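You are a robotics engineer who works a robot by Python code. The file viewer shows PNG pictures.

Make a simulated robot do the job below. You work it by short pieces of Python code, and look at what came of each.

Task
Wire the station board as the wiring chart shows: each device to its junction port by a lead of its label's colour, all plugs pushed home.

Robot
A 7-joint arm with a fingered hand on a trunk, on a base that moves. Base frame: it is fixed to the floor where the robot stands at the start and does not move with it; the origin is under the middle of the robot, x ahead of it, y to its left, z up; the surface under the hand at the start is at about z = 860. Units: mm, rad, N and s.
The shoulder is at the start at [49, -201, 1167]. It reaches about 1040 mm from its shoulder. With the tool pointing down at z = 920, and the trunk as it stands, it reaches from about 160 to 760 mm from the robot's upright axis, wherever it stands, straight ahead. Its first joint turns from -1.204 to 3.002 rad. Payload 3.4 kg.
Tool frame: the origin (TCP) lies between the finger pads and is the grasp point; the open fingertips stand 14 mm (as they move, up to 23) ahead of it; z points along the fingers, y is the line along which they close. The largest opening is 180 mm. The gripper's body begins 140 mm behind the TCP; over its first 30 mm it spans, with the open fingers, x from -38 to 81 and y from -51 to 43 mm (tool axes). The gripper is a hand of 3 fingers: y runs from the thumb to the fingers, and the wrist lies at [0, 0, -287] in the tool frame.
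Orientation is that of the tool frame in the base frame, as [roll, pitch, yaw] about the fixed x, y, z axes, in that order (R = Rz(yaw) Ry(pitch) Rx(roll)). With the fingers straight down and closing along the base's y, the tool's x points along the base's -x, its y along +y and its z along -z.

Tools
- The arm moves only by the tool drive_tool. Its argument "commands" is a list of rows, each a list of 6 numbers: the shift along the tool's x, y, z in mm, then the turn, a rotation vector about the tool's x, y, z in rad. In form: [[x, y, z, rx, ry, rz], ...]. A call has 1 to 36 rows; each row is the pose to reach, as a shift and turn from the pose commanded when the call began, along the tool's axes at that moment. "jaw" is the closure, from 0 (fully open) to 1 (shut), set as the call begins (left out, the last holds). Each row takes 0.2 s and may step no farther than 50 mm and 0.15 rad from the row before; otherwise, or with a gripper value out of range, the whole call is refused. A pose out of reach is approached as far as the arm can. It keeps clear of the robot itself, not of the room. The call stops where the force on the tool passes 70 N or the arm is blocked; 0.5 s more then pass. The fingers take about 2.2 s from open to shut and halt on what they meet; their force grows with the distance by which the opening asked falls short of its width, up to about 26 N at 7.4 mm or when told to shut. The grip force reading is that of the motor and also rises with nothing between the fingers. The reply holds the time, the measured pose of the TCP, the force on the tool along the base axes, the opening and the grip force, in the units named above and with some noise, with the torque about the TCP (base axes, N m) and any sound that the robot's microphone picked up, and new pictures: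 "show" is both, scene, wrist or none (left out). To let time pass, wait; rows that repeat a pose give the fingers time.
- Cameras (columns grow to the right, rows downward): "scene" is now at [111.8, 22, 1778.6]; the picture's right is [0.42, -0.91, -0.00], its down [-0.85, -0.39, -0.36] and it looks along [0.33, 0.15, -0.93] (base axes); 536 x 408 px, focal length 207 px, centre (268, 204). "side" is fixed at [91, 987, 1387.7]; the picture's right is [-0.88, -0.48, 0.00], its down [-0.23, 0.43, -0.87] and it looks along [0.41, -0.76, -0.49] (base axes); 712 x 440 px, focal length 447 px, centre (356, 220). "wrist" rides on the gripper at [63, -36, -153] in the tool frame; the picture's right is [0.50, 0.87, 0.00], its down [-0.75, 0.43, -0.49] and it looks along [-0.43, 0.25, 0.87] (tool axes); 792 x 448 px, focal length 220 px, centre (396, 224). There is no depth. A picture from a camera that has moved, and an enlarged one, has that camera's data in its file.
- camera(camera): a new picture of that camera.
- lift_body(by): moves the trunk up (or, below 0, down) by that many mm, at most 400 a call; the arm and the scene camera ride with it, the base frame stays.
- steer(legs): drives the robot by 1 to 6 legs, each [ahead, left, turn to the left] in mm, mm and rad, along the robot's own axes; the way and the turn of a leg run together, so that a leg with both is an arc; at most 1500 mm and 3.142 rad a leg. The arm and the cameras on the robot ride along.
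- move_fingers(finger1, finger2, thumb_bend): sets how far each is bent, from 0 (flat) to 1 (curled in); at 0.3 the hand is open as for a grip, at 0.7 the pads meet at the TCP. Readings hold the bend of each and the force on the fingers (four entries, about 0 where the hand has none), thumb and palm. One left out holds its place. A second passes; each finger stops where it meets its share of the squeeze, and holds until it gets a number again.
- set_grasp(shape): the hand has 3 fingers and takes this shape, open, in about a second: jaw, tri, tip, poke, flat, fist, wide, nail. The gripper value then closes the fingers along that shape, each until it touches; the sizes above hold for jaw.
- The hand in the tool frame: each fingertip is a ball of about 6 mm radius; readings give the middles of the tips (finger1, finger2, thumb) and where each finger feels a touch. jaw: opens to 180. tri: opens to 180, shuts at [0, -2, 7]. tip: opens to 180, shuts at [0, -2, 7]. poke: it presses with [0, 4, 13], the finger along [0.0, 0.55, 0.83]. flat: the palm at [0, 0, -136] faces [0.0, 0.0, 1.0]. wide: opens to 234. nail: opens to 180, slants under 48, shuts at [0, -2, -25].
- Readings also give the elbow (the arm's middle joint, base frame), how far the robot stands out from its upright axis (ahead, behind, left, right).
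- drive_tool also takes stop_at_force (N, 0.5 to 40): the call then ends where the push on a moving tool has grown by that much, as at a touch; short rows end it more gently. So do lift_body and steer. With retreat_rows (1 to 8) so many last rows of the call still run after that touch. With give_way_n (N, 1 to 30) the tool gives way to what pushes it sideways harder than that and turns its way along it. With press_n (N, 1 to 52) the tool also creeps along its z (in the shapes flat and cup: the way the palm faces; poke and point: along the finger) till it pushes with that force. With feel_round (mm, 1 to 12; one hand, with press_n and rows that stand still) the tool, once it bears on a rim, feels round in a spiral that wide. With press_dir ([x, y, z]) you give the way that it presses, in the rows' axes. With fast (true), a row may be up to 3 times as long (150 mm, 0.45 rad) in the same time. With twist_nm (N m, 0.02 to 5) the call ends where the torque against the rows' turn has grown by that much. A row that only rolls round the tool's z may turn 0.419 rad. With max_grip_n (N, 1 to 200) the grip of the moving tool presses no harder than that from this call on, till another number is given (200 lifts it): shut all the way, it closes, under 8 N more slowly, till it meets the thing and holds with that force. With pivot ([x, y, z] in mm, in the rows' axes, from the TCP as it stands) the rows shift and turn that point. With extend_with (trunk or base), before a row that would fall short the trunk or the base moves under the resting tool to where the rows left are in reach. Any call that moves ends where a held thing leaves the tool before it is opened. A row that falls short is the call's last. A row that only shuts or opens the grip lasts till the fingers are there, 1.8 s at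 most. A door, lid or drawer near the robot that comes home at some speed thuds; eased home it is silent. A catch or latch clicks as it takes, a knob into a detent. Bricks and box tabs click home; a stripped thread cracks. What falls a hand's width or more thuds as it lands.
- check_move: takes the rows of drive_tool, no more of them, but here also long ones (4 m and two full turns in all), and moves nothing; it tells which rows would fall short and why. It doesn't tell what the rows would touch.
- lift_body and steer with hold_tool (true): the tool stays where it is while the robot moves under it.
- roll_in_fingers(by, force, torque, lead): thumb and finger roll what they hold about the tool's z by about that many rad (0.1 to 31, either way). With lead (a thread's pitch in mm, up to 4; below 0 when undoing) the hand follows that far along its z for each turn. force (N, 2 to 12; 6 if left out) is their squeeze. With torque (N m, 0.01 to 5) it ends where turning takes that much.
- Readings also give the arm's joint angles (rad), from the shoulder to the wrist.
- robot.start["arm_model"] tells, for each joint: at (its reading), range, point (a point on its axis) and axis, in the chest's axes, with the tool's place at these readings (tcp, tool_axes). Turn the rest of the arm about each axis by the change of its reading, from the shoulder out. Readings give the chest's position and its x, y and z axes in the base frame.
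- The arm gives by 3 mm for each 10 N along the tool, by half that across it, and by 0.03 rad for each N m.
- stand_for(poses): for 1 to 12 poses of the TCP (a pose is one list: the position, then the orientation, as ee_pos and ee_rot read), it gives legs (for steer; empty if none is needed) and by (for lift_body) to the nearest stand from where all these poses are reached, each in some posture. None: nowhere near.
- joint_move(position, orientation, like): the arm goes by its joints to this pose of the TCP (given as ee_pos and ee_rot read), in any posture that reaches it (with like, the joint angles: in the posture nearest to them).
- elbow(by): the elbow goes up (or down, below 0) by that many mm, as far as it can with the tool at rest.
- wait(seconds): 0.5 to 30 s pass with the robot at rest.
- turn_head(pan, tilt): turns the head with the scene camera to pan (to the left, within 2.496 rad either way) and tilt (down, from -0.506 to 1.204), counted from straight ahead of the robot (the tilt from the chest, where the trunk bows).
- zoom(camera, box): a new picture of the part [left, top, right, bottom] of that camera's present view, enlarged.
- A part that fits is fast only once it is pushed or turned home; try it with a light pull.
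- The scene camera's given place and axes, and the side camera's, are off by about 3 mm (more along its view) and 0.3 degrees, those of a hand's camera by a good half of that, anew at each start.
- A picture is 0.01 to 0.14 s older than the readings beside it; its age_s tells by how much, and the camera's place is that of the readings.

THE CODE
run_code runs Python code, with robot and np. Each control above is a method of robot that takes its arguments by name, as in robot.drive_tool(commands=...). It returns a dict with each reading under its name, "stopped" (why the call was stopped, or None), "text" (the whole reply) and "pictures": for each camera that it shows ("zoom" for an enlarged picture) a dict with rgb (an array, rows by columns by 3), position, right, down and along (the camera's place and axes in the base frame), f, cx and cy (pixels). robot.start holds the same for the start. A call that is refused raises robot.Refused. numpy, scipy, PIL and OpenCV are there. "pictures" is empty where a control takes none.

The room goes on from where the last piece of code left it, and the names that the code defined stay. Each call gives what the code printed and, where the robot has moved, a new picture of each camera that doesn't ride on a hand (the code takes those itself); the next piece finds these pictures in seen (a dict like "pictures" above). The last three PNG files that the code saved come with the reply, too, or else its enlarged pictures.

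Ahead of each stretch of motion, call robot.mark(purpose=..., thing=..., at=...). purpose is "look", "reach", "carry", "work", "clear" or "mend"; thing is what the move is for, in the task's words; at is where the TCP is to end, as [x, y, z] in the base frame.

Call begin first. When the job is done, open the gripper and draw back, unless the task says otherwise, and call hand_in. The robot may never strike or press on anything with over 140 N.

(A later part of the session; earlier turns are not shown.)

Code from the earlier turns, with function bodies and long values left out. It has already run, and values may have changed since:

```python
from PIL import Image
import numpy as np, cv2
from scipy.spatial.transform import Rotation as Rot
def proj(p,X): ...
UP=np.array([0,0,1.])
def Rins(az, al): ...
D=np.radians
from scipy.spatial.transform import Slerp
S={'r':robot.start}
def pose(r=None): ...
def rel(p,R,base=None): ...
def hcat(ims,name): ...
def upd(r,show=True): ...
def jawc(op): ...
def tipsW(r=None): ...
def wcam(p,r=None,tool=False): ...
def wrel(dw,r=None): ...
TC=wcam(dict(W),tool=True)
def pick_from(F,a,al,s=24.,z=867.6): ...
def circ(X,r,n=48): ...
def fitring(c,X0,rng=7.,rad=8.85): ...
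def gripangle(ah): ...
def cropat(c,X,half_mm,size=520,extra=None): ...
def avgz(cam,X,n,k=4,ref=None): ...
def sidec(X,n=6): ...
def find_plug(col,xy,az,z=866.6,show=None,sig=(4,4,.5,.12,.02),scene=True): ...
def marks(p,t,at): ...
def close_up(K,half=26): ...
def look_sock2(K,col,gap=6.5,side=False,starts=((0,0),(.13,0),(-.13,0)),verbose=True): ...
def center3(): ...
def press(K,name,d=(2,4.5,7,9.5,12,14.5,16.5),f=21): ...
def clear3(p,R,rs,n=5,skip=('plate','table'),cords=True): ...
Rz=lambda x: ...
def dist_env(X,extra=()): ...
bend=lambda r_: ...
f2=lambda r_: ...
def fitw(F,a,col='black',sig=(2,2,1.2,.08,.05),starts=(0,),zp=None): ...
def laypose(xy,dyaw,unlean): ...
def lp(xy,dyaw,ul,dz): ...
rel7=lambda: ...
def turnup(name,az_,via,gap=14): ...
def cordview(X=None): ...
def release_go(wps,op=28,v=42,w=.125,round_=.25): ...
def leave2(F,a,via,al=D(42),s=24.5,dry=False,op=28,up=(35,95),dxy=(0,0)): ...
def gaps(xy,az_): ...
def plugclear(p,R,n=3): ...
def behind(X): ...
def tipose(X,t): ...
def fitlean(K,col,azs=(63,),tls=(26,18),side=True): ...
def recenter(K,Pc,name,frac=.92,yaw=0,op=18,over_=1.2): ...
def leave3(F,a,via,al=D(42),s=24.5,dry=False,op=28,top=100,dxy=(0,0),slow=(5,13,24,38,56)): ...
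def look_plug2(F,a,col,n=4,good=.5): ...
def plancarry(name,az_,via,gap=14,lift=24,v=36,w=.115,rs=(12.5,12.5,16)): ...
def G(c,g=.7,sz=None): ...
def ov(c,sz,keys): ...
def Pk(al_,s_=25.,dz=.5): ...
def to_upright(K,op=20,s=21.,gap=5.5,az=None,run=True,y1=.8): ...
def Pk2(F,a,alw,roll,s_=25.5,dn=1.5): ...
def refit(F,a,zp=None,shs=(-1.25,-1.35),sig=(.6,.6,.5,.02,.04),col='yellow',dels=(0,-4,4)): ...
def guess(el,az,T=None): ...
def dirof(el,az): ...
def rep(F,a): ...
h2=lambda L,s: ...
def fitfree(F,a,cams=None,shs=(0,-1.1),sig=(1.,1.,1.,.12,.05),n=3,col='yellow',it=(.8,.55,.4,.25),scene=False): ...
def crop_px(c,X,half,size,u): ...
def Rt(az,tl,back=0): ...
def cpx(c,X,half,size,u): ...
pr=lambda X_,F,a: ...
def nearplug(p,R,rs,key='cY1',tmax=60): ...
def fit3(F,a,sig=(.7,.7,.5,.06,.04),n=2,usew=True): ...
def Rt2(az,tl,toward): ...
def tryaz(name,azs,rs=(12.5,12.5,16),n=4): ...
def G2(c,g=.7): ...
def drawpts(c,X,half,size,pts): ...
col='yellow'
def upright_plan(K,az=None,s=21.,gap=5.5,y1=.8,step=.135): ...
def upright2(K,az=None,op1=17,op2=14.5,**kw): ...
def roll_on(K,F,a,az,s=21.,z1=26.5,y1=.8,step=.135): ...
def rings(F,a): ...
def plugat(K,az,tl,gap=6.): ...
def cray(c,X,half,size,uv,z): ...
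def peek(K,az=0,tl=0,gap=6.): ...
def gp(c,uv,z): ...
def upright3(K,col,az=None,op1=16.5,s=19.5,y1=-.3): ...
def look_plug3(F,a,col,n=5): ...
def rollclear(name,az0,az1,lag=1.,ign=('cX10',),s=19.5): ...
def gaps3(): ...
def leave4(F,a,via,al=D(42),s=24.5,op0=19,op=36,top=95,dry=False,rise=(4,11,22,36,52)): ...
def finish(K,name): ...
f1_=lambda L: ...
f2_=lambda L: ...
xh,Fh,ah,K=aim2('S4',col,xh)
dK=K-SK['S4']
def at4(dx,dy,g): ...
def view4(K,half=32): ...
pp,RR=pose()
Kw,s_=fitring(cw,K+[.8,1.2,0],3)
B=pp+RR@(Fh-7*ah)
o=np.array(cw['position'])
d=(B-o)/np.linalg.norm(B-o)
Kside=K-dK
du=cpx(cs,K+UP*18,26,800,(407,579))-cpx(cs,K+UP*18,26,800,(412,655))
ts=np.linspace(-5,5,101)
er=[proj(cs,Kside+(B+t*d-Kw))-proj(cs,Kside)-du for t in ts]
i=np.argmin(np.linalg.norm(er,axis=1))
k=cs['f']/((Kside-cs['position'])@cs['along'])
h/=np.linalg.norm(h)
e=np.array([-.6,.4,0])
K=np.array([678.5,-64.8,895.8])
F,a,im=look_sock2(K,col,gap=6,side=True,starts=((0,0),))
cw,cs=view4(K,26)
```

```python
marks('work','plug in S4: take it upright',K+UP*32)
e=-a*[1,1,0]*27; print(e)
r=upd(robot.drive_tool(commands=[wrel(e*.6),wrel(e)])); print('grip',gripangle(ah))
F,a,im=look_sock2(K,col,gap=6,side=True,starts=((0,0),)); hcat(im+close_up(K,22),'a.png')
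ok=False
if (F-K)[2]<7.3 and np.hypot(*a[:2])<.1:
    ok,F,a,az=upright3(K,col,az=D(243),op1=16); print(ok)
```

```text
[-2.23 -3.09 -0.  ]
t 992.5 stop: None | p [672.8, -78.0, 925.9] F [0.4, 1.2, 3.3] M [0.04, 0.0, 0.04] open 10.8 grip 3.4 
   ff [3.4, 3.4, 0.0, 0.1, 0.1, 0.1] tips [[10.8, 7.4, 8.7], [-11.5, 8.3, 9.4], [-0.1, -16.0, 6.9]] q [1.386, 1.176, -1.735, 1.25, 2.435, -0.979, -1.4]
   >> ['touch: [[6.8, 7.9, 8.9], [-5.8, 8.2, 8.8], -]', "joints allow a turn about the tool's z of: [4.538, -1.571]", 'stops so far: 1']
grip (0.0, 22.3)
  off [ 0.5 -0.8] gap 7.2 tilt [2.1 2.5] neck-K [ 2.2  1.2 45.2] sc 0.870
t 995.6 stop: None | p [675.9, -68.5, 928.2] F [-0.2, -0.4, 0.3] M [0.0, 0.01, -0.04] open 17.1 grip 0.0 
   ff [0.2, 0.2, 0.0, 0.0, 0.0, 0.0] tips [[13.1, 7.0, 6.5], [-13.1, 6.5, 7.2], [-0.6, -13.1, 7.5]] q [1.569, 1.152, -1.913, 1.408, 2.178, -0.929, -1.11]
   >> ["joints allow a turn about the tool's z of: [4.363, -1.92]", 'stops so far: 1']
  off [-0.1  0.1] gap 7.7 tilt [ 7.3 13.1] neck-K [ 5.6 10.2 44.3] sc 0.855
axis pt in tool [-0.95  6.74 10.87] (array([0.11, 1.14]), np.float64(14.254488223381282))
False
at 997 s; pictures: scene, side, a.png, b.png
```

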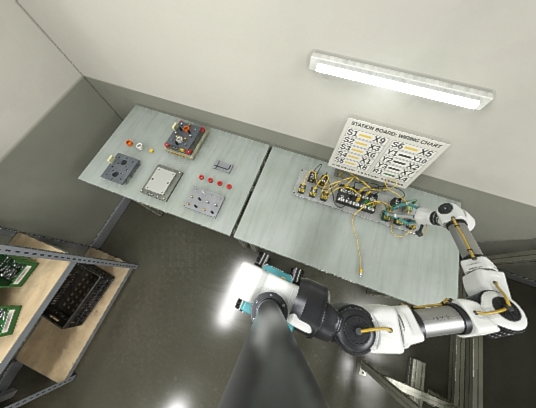

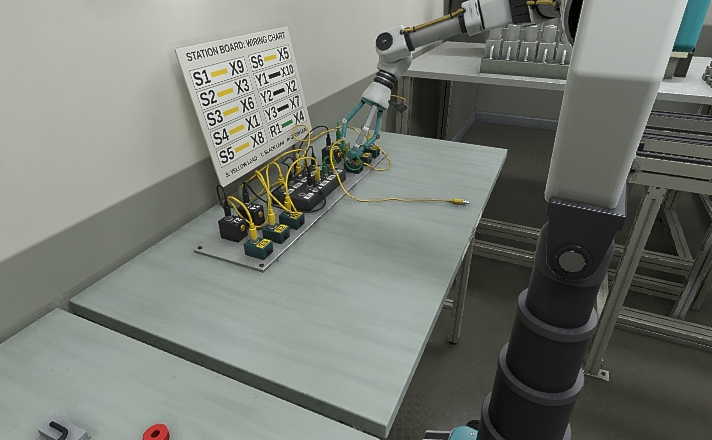

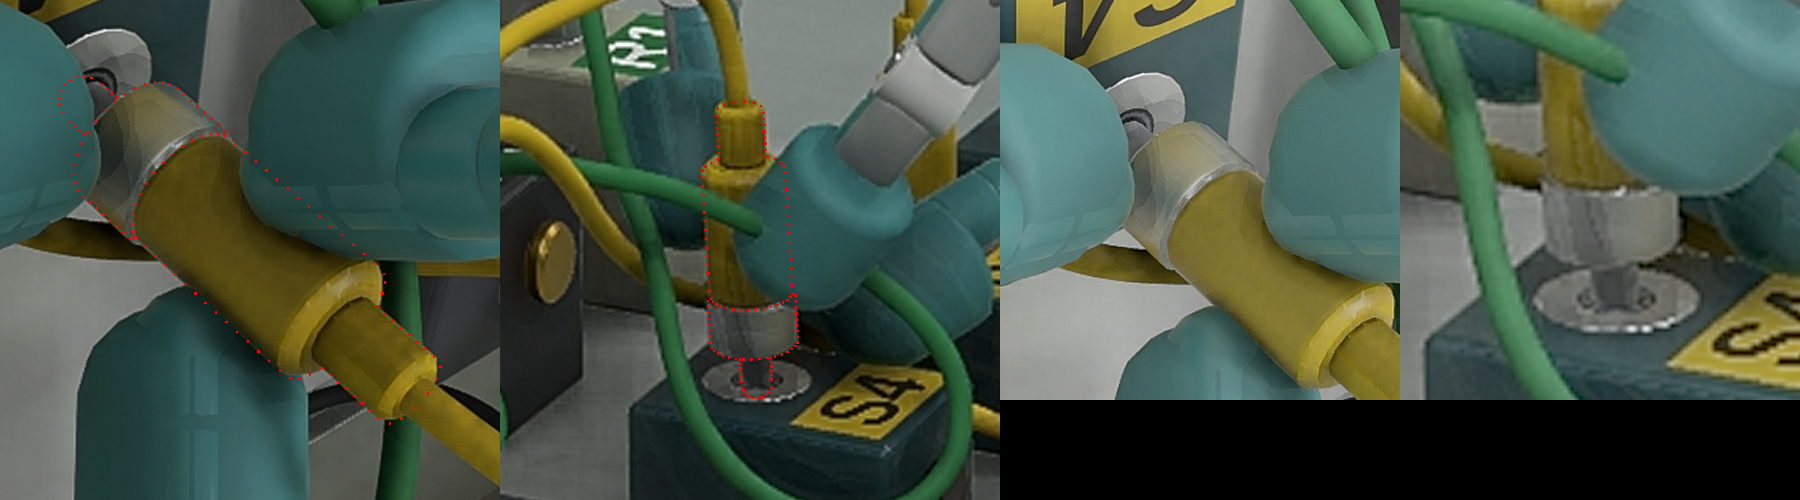

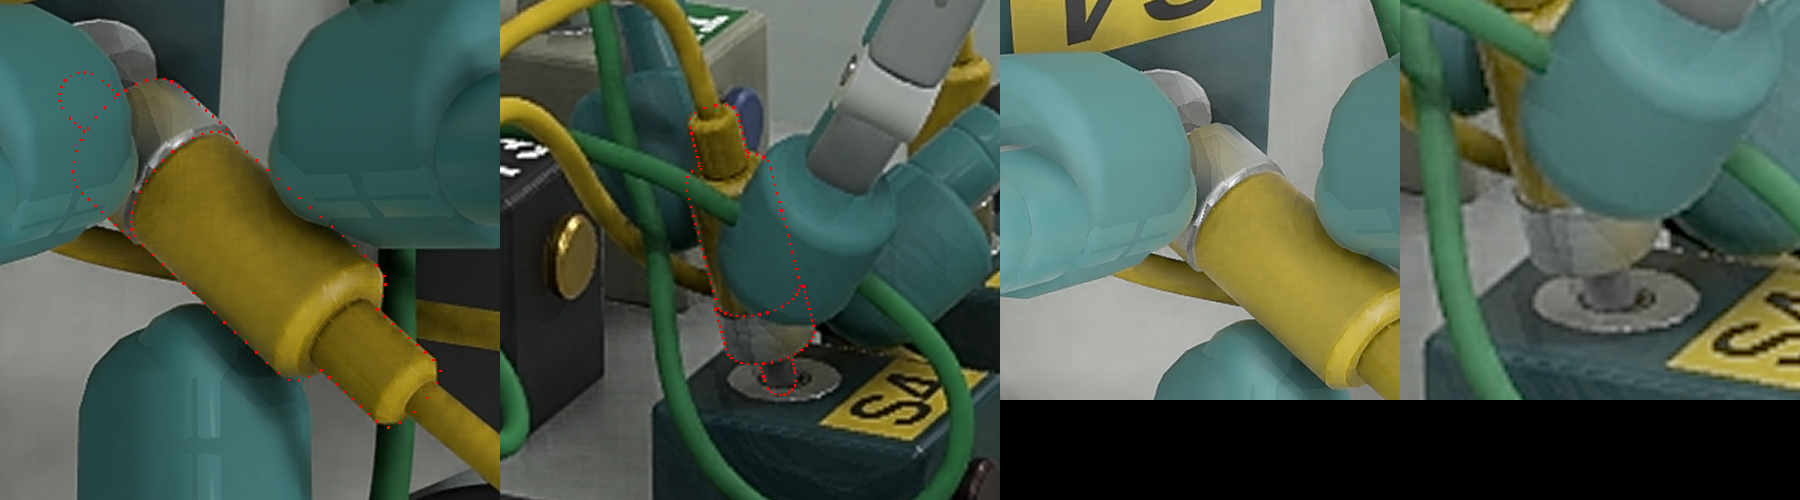

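```python
F,a=fitlean(K,col,azs=(61,),tls=(15,19))
def cage_plan(F,a,az,op,z1,K,lead=1.6,step=.13,verbose=True):
    pp,RR=pose(); r_=6.3+op/2; T0=np.array([[.866*r_,.5*r_,7],[-.866*r_,.5*r_,7],[0,-r_,7]])
    R=Rins(az,0.); ang=np.linalg.norm(Rot.from_matrix(RR.T@R).as_rotvec()); sl=Slerp([0,1],Rot.from_matrix([RR,R]))
    C1=F+a*(K[2]+z1-F[2])/a[2]; pv=np.array([0,.3,7.]); C0=pp+RR@pv
    n=int(np.ceil(ang/step+1.2)); wt=np.ones(n); wt[0]=.4; wt[-1]=.45; ks=np.cumsum(wt)/wt.sum(); pl=[]
    for k in ks:
        k=min(k,1); Q=sl([k]).as_matrix()[0]; p=C0+(C1-C0)*min(1,k*lead)-Q@pv; pl.append((p,Q))
        v=p+T0@Q.T-F; s_=v@a
        if verbose: print('%.2f'%k,p.round(1),np.linalg.norm(v-s_[:,None]*a,axis=1).round(1),s_.round(1))
    return pl
pl=cage_plan(F,a,D(243),21,26,K)
print(clear3(pl[-1][0]-dK,pl[-1][1],(16.8,)*3,5,skip=('plate','table','S4')))
```

```text
lean az 67 tilt 15.1 tip-K [0.3 0.1 0.8] 0.86
lean az 66 tilt 15.4 tip-K [0.3 0.1 0.7] 0.86
0.08 [676.5 -67.4 928.3] [14.9 14.2 18.5] [24.4 22.9  5.9]
0.29 [678.1 -64.7 928.5] [14.9 14.6 17.4] [24.  22.7  7.8]
0.49 [679.8 -61.9 928.6] [15.5 15.5 16.1] [23.5 22.5  9.8]
0.70 [680.9 -59.8 928.6] [16.2 16.4 15.5] [22.9 22.  11.9]
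0.91 [681.2 -59.1 928.8] [16.4 16.5 16.3] [21.9 21.3 13.7]
1.00 [681.4 -58.7 928.8] [16.5 16.5 16.5] [21.4 20.9 14.6]
[(-2.1, 'cX4@324', 'f1_0'), (4.3, 'cX5@104', 'f1_0'), (21.3, 'cS5@120', 'f2_10'), (31.3, 'Y3', 'f2_2'), (34.6, 'plugS5', 'th_4')]
at 998 s; pictures: a.png
```

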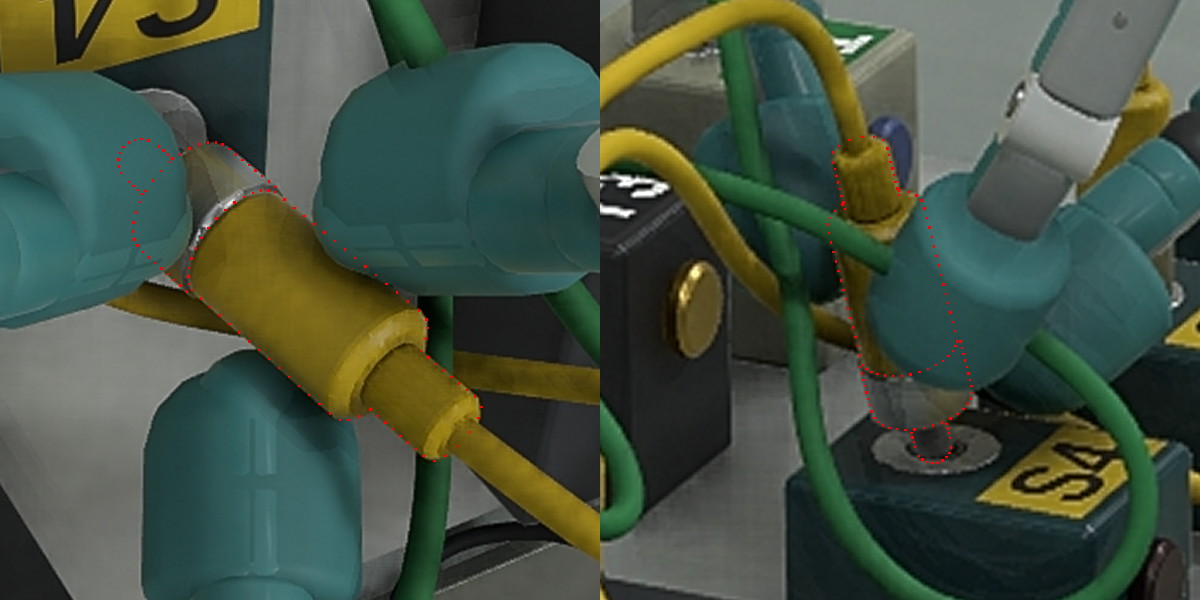

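```python
pl=cage_plan(F,a,D(243),21,27,K,lead=1.8,verbose=False)
marks('mend','plug in S4: bring the fingers round it',pl[-1][0])
r=upd(robot.drive_tool(commands=[[float(x) for x in rel(*q)] for q in pl],jaw=jawc(21),max_grip_n=22))
F,a=fitlean(K,col,azs=(66,),tls=(15,24))
pp,RR=pose(); print('axis at tips in tool',RR.T@(F+a*(tipsW()[:,2].mean()-F[2])/a[2]-pp),center3())
cw=wcam(avgz('wrist',RR.T@(K+UP*22-pp),3,k=2,ref=TC)); cs=sidec(K+UP*25,6)
hcat([cropat(cw,K+UP*22,36,800,extra=rings(F,a)+[circ(K,8.85)]+[circ(t,1) for t in tipsW()]),cropat(cs,K+UP*25,45,800)],'b.png')
```

```text
t 999.4 stop: None | p [680.9, -58.5, 927.6] F [-0.9, -1.5, 0.9] M [0.01, 0.0, -0.01] open 21.7 grip 0.1 
   ff [0.0, 0.1, 0.1, 0.1, 0.1, 0.1] tips [[15.0, 8.8, 6.9], [-15.0, 8.1, 7.3], [0.3, -16.6, 7.4]] q [1.7, 0.906, -2.101, 1.511, 1.681, -1.145, -0.534]
   >> ["joints allow a turn about the tool's z of: [3.665, -2.443]", 'stops so far: 1']
lean az 67 tilt 15.2 tip-K [-0.5 -0.2 -0.3] 0.848
lean az 68 tilt 15.1 tip-K [-0.4 -0.2 -0.3] 0.847
axis at tips in tool [ 0.12 -0.42  7.2 ] (array([0.19, 0.42]), np.float64(17.01928342186068))
at 999 s; pictures: scene, side, a.png, b.png
```

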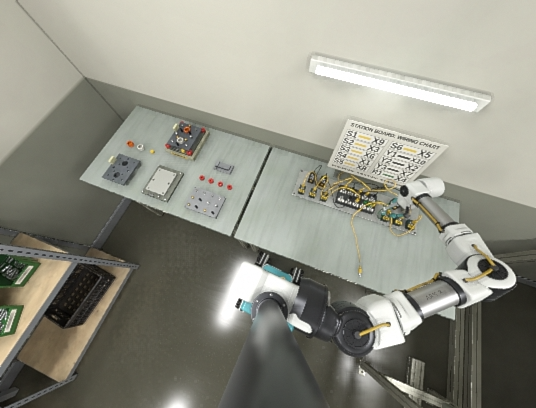

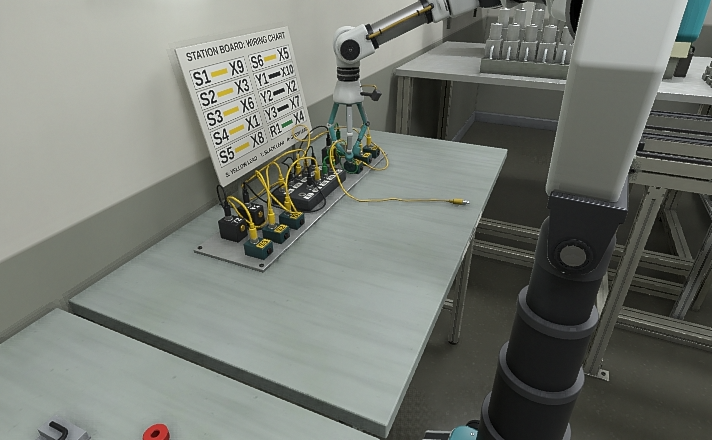

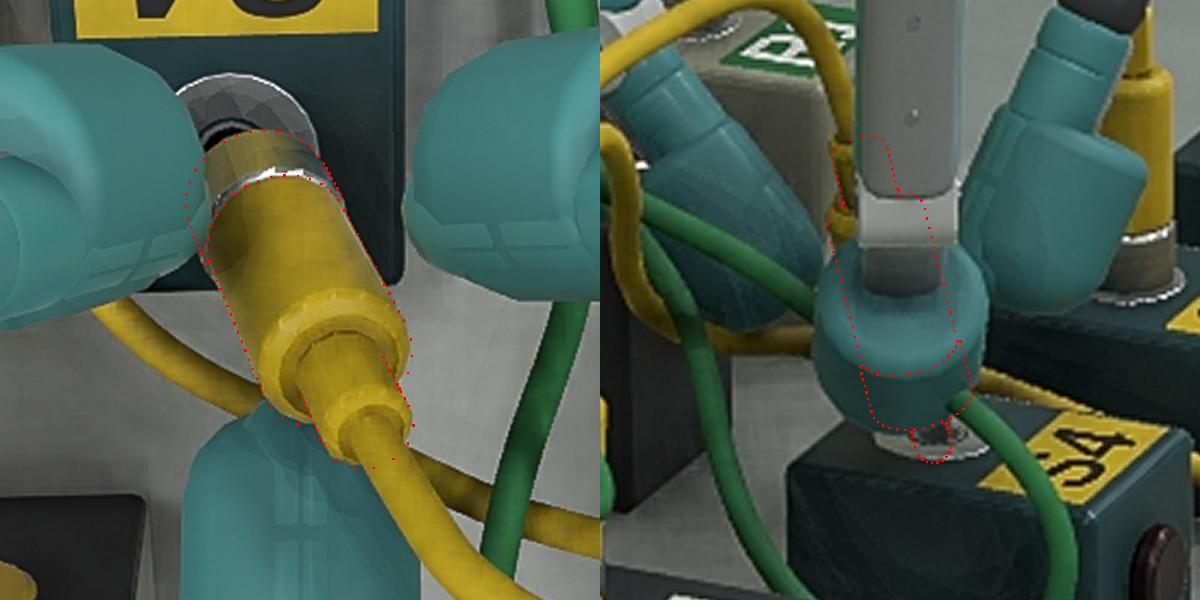

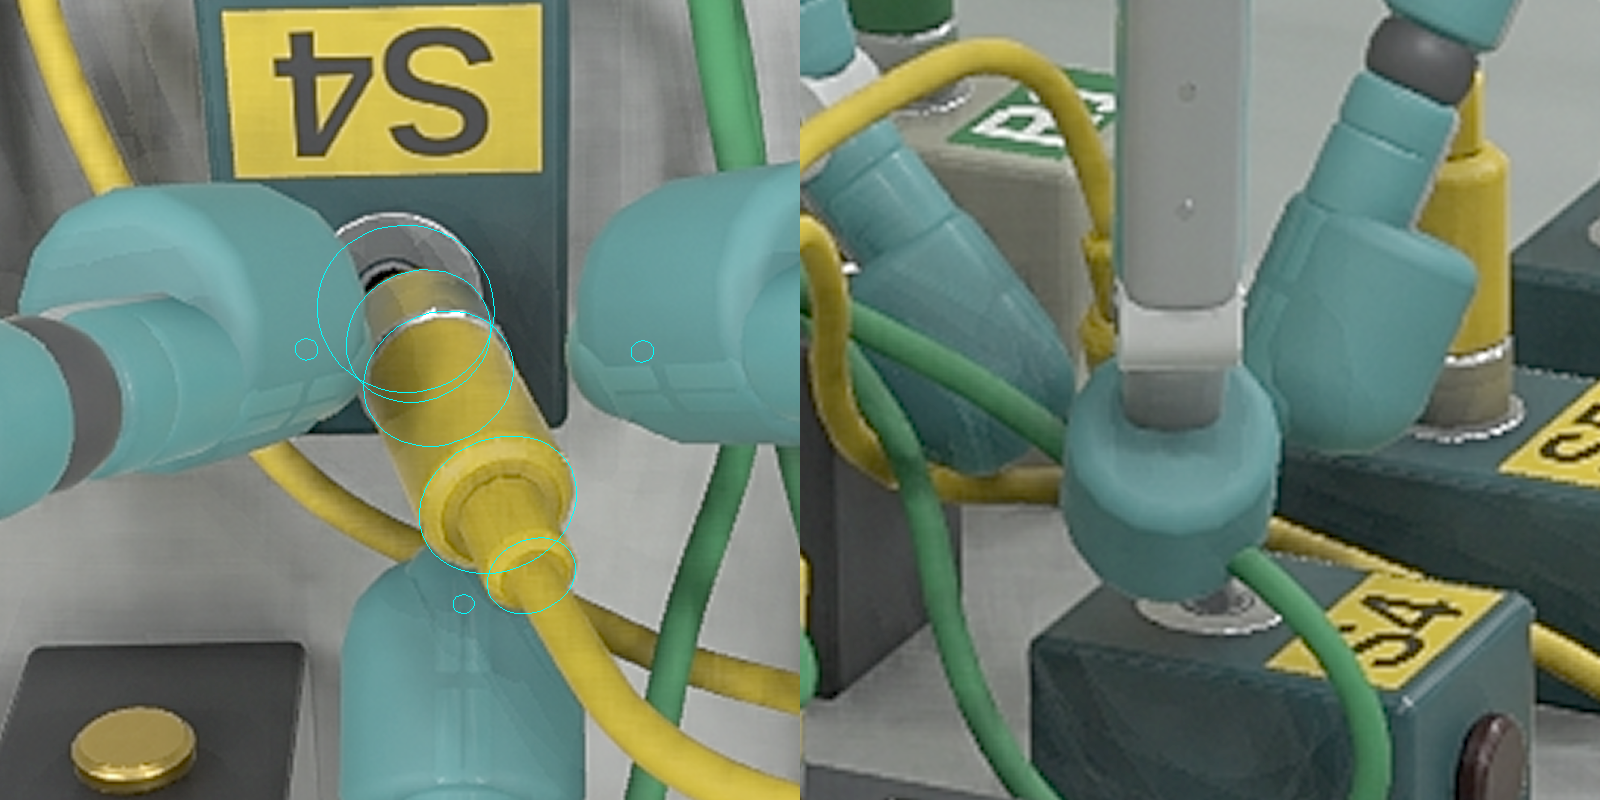

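```python
K=np.array([677.4,-66.0,895.8])
r=upd(robot.drive_tool(commands=[wrel([0,0,0])],jaw=jawc(11.5),max_grip_n=22)); print(center3(),gaps3())
if gaps3().max()<140 and min(S['r']['finger forces'][i] for i in (0,1,4))>.8:
    pp,RR=pose(); c3,rad=center3(); e=K-(pp+RR@np.array([*c3,7])); e[2]=0; e*=1.12; print(e)
    r=upd(robot.drive_tool(commands=[wrel(e*k-UP*z_) for k,z_ in ((.15,1),(.5,1.3),(.85,1.5),(1,1.6))],stop_at_force=8)); print(center3(),gaps3())
cw,cs=peek(K)
```

```text
t 1000.5 stop: None | p [680.7, -58.7, 927.3] F [0.1, -0.5, 0.3] M [-0.03, -0.03, -0.01] open 14.2 grip 8.3 
   ff [8.0, 8.1, 0.0, 0.0, 8.1, 0.0] tips [[9.8, 5.4, 7.2], [-8.9, 5.0, 6.1], [-0.2, -12.2, 6.0]] q [1.7, 0.904, -2.101, 1.511, 1.679, -1.145, -0.534]
   >> ['mean force: [-0.28, -0.72, 0.04]', 'touch: [[6.4, 3.1, 6.1], [-6.6, 4.1, 6.7], [-0.4, -7.4, 6.9]]', "joints allow a turn about the tool's z of: [3.665, -2.443]", 'stops so far: 1']
(array([ 0.58, -1.  ]), np.float64(11.223517331357794)) [113. 118. 129.]
[-2.6 -7.5  0. ]
t 1001.9 stop: None | p [678.9, -65.0, 928.9] F [0.8, 2.1, 2.8] M [0.04, -0.01, -0.01] open 12.9 grip 5.4 
   ff [7.7, 7.5, 0.1, 0.0, 5.4, 0.0] tips [[9.6, 5.4, 5.9], [-9.5, 6.2, 6.6], [-0.1, -10.6, 6.0]] q [1.696, 0.916, -2.098, 1.508, 1.679, -1.145, -0.55]
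   >> ['touch: [[5.8, 3.9, 6.2], [-5.8, 4.5, 5.7], [0.0, -5.2, 7.3]]', "joints allow a turn about the tool's z of: [3.665, -2.443]", 'stops so far: 1']
(array([-0.18,  0.39]), np.float64(10.987097772595357)) [121. 122. 117.]
at 1002 s; pictures: scene, side, a.png
```

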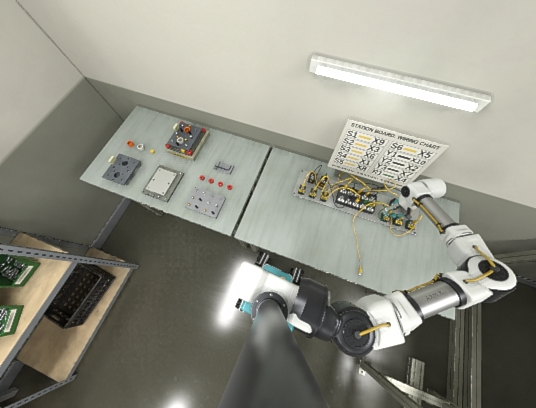

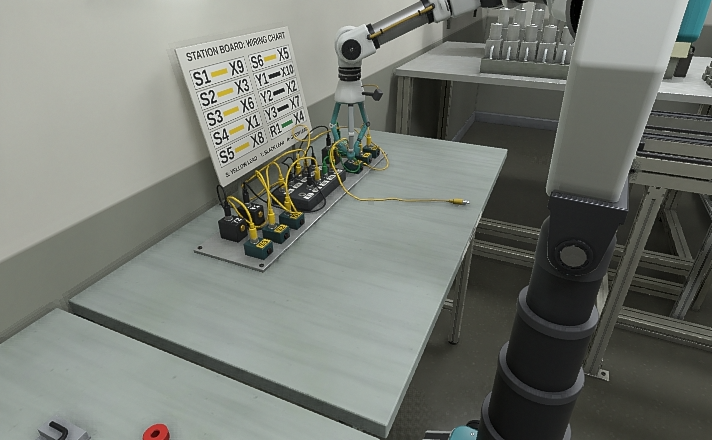

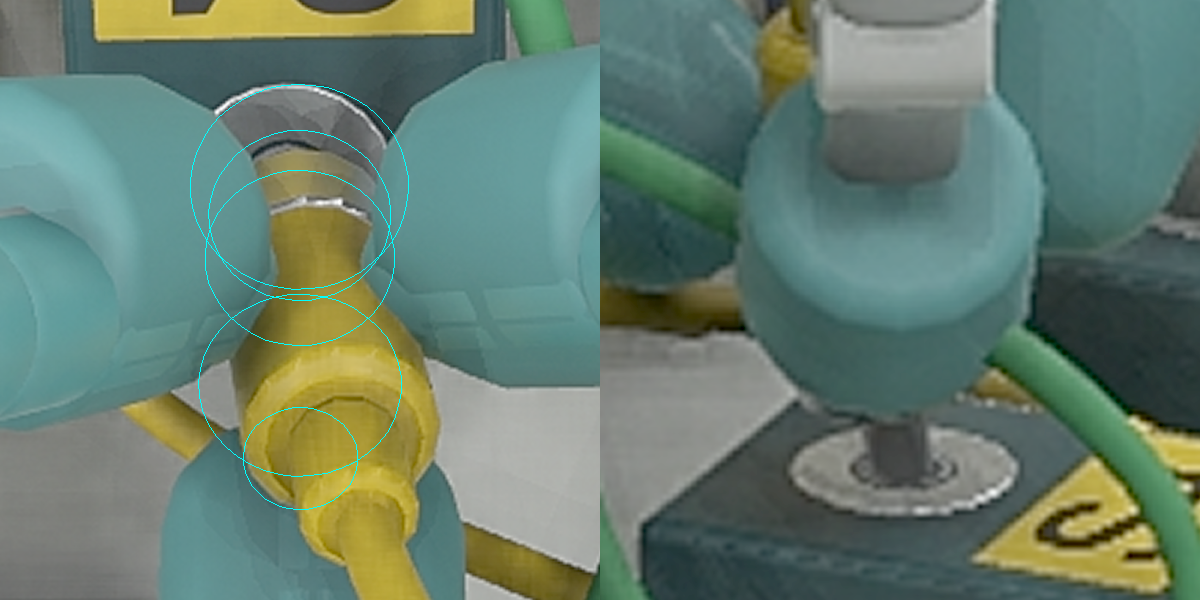

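```python
e=-3.0*np.array([np.cos(D(47)),np.sin(D(47)),0])
marks('work','press the yellow plug home in S4',K+UP*26)
r=upd(robot.drive_tool(commands=[wrel(e*.6-UP*.3),wrel(e-UP*.5)])); print(center3(),gaps3())
cw,cs=peek(K)
if gaps3().max()<138:
    r=upd(robot.drive_tool(commands=[wrel([0,0,0])],jaw=1.0,max_grip_n=22)); print(center3(),gaps3())
    Image.open('a.png').save('b.png'); cw,cs=peek(K)
```

```text
t 1002.6 stop: None | p [676.6, -65.6, 928.5] F [-0.2, 2.4, 3.1] M [0.03, -0.02, 0.01] open 13.2 grip 5.1 
   ff [5.8, 5.6, 0.1, 0.1, 3.5, 0.1] tips [[9.8, 6.3, 6.7], [-10.2, 6.6, 6.7], [-0.1, -10.6, 6.0]] q [1.698, 0.923, -2.098, 1.513, 1.677, -1.143, -0.552]
   >> ['touch: [[6.3, 4.7, 7.4], [-5.4, 4.1, 6.8], [-0.2, -5.6, 6.0]]', "joints allow a turn about the tool's z of: [3.665, -2.443]", 'stops so far: 1']
(array([-0.28,  0.86]), np.float64(11.45890145967176)) [122. 121. 117.]
t 1003.2 stop: None | p [676.8, -67.9, 927.1] F [0.7, 2.5, 2.3] M [0.05, -0.04, 0.04] open 13.3 grip 22.4 
   ff [20.0, 20.1, 0.0, 0.0, 18.0, 0.0] tips [[8.2, 5.9, 5.8], [-8.9, 6.2, 5.8], [-0.4, -7.9, 5.3]] q [1.696, 0.925, -2.098, 1.513, 1.677, -1.143, -0.552]
   >> ['mean force: [0.72, 1.78, 2.52]', 'touch: [[7.3, 5.7, 5.3], [-5.8, 5.1, 6.0], [-0.3, -5.1, 4.1]]', "joints allow a turn about the tool's z of: [3.665, -2.443]", 'stops so far: 1']
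(array([-0.43,  1.7 ]), np.float64(9.596188180027257)) [126. 118. 116.]
at 1003 s; pictures: scene, side, b.png, a.png
```

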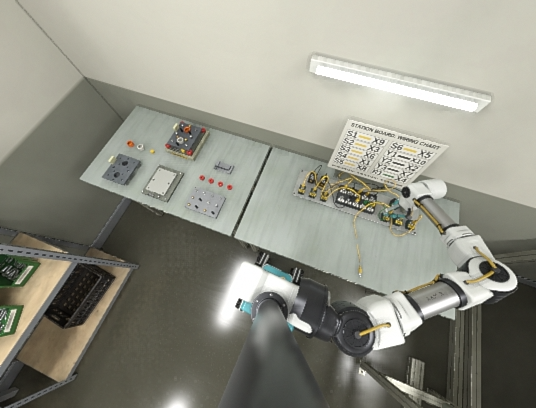

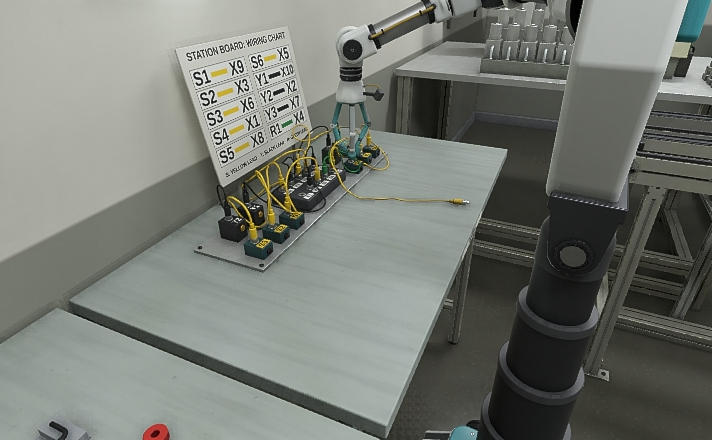

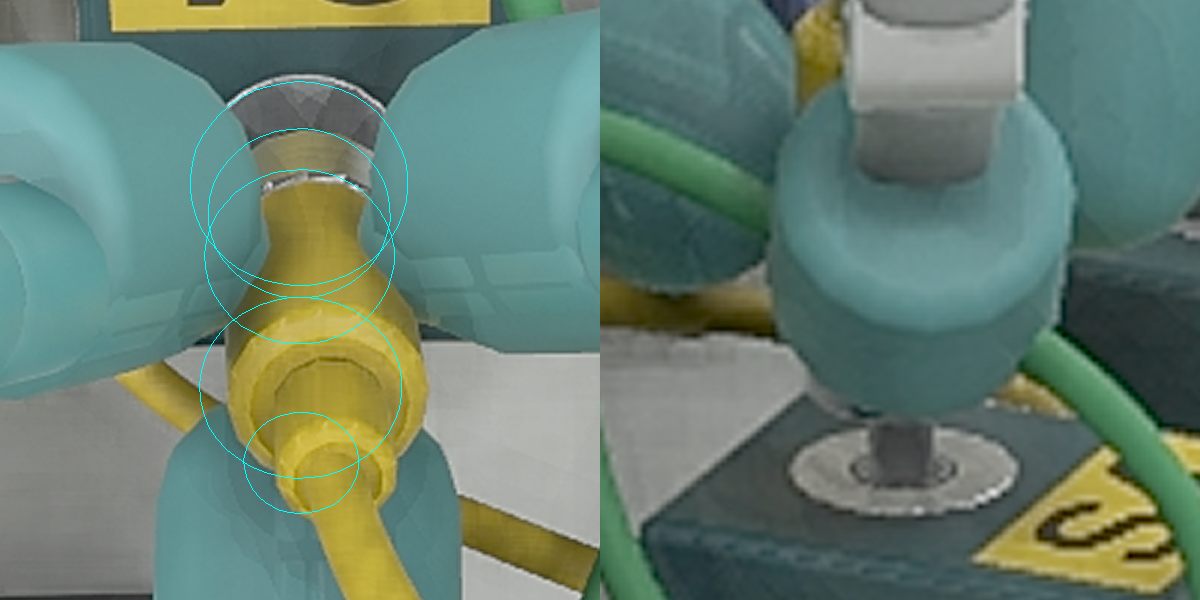

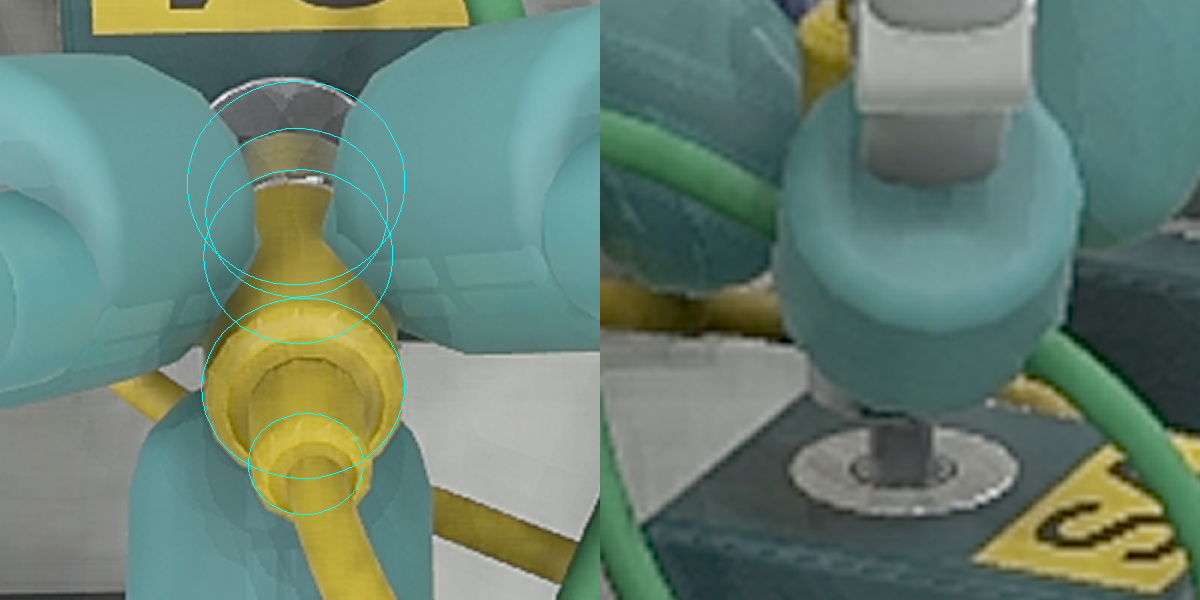

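```python
sn=press(np.array([677.8,-66.0,895.8]),'S4'); cw,cs=peek(K,gap=0)
```

```text
centre [-0.4  1.7] r 9.6 to socket [-0.2  0.5  0. ]
t 1005.0 stop: None | p [676.3, -68.2, 919.2] F [-0.2, 1.5, 17.1] M [0.1, 0.01, 0.0] open 14.1 grip 22.1 
   ff [23.0, 22.2, 0.0, 0.0, 21.7, 0.1] tips [[8.2, 5.9, 5.8], [-8.9, 6.2, 5.8], [-0.4, -7.9, 5.3]] q [1.674, 0.92, -2.093, 1.497, 1.669, -1.126, -0.557]
   >> ['touch: [[7.2, 4.2, 5.6], [-6.4, 3.5, 6.3], [0.2, -5.2, 5.7]]', "joints allow a turn about the tool's z of: [3.665, -2.443]", 'heard: snap', 'stops so far: 1']
S4 SNAP
at 1005 s; pictures: scene, side, a.png
```

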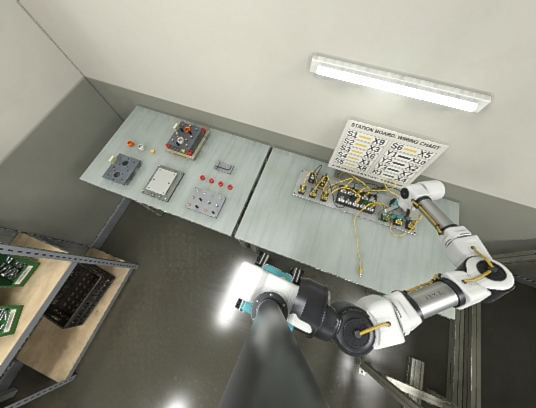

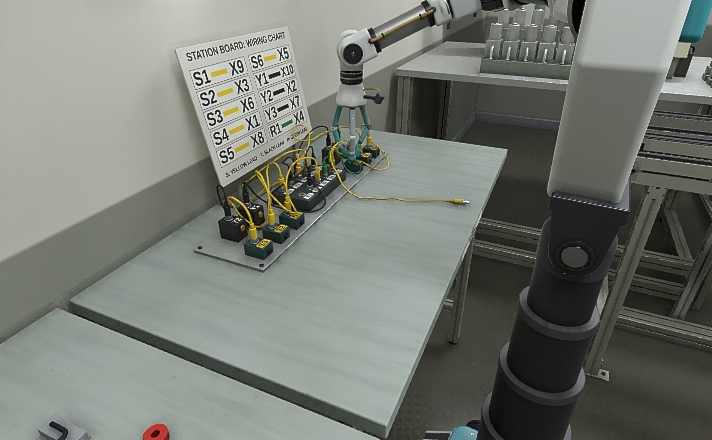

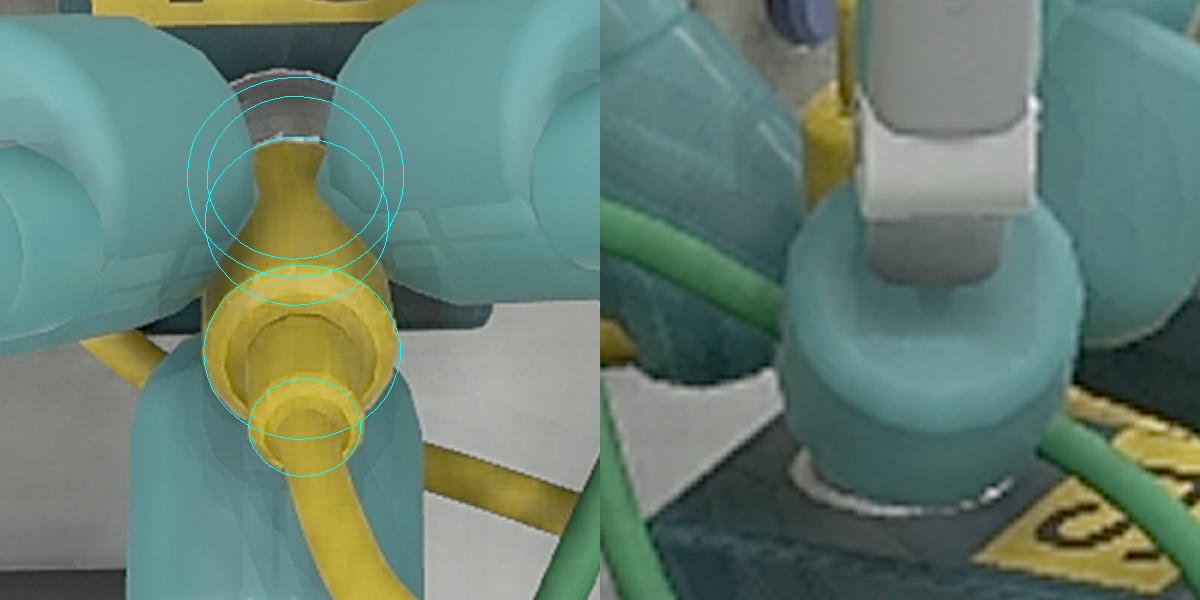

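```python
sh=[]; c=robot.camera(camera='side')['pictures']['side']
A=gp(c,(451,201),866.6); B=gp(c,(469,202),866.6); az0=np.degrees(np.arctan2(*(B-A)[1::-1]))%360; print((A+B)/2,az0)
Fp,ap=find_plug('yellow',((A+B)/2)[:2],az0,show=sh,sig=(2,2,.5,.06,.02))
cordview(K+UP*10); hcat(sh,'c.png')
```

```text
[340.52 -30.46 866.6 ] 201.32352152518249
yellow mid [340.8 -27.5 865.5] az 196.4 el -1.8 sc 0.98 [5.7 2.1]
at 1005 s; pictures: a.png, b.png, c.png
```

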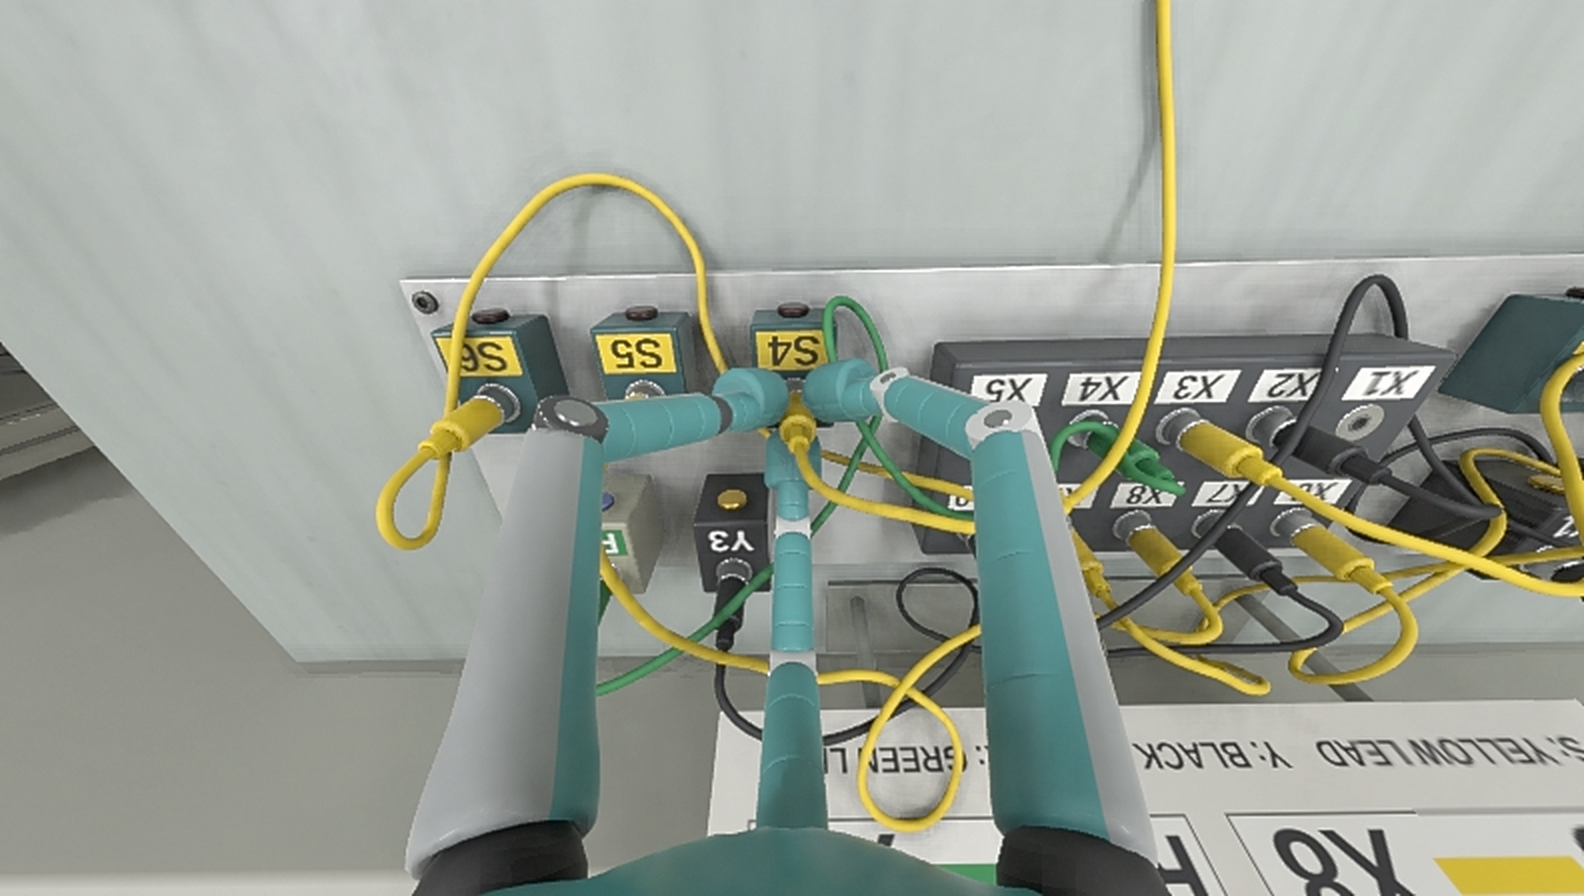

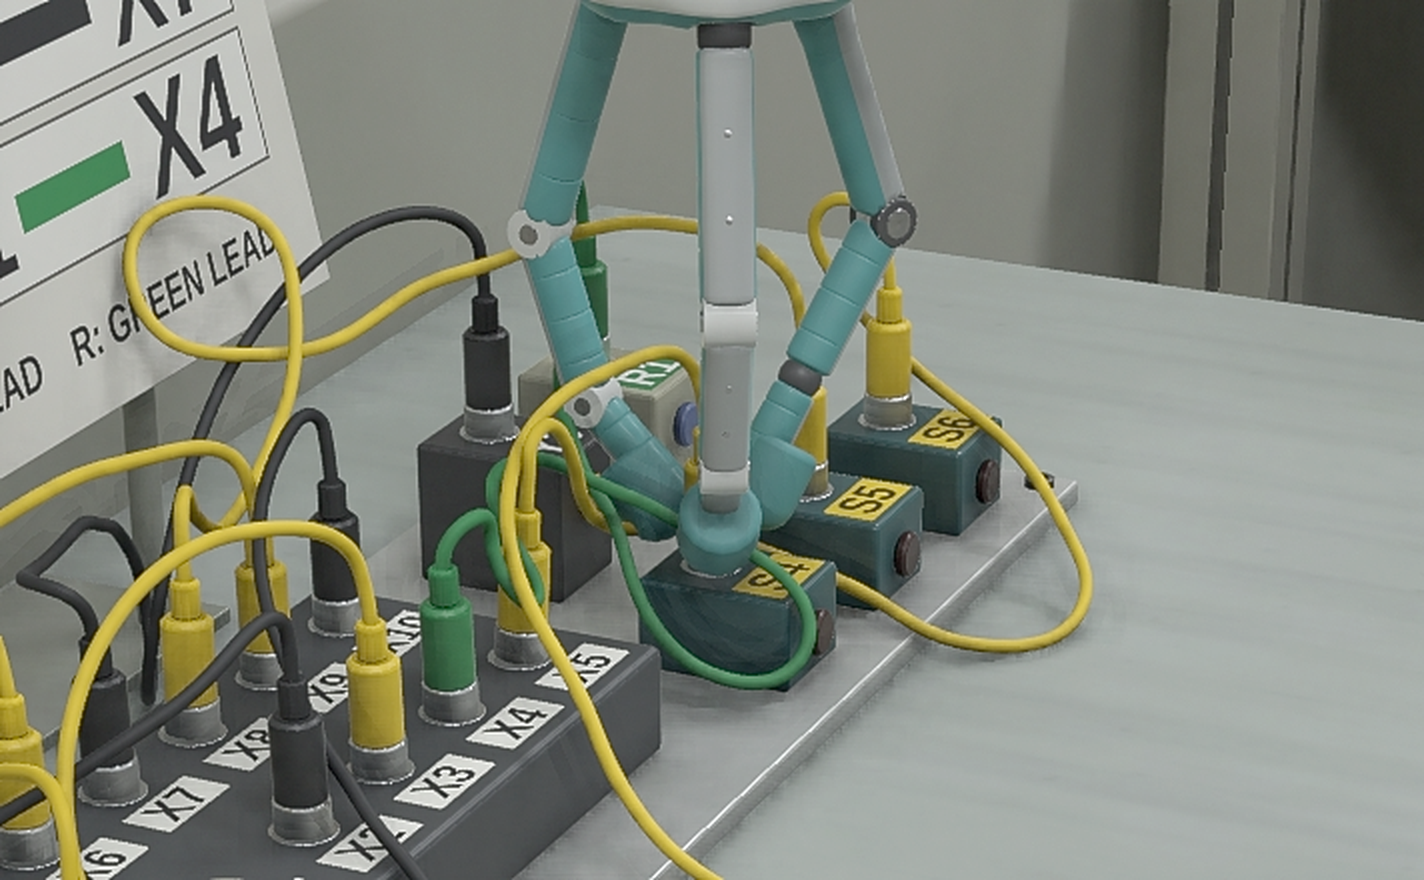

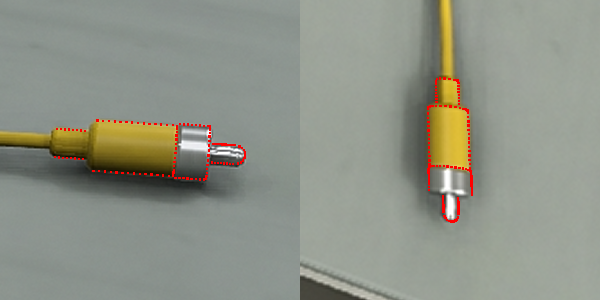

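```python
via=[(590,-60,1020,.3,.3),(450,-20,965,.72,.75)]
pl=leave3(Fp,ap,via,dry=True,op=30,top=88)
if S['reach'].startswith('every'):
    p,R=pick_from(Fp,ap,D(42),s=24.5,z=867.3); marks('reach',"the last lead's other plug",p)
    r=leave3(Fp,ap,via,op=30,top=88)
    Fp,ap,sc=look_plug3(Fp,ap,col)
    cs=sidec(np.array([680,0,920.]),4); Image.fromarray(G2(cs)['rgb']).resize((1424,880),Image.LANCZOS).save('a.png')
```

```text
14 rows; [(-6.8, 'cX4@368', 'f2_2', 0.02), (6.8, 'plugS4', 'f2_0', 0.0), (8.1, 'cX5@120', 'f2_0', 0.0), (19.0, 'cS5@112', 'f2_10', 0.0), (21.4, 'S4', 'th_0', 0.0), (28.9, 'plugS5', 'th_3', 0.0)] every row is in reach
t 1009.7 stop: None | p [357.1, -17.2, 900.9] F [0.9, 0.2, -0.1] M [0.0, 0.02, 0.01] open 29.0 grip 0.1 
   ff [0.0, 0.0, 0.1, 0.0, 0.0, 0.0] tips [[18.2, 10.7, 7.1], [-18.6, 10.9, 6.7], [0.0, -21.7, 8.2]] q [1.609, 0.888, -2.241, 1.892, 1.909, -1.623, 0.616]
   >> ["joints allow a turn about the tool's z of: [2.443, -3.665]", 'stops so far: 1']
[([341.1, -24.5, 866.4], [197.9, 1.9], 0.485), ([341.1, -24.5, 866.4], [198.0, 1.9], 0.485), ([341.1, -24.5, 866.4], [198.0, 1.9], 0.485)]
at 1010 s; pictures: scene, side, b.png, a.png
```

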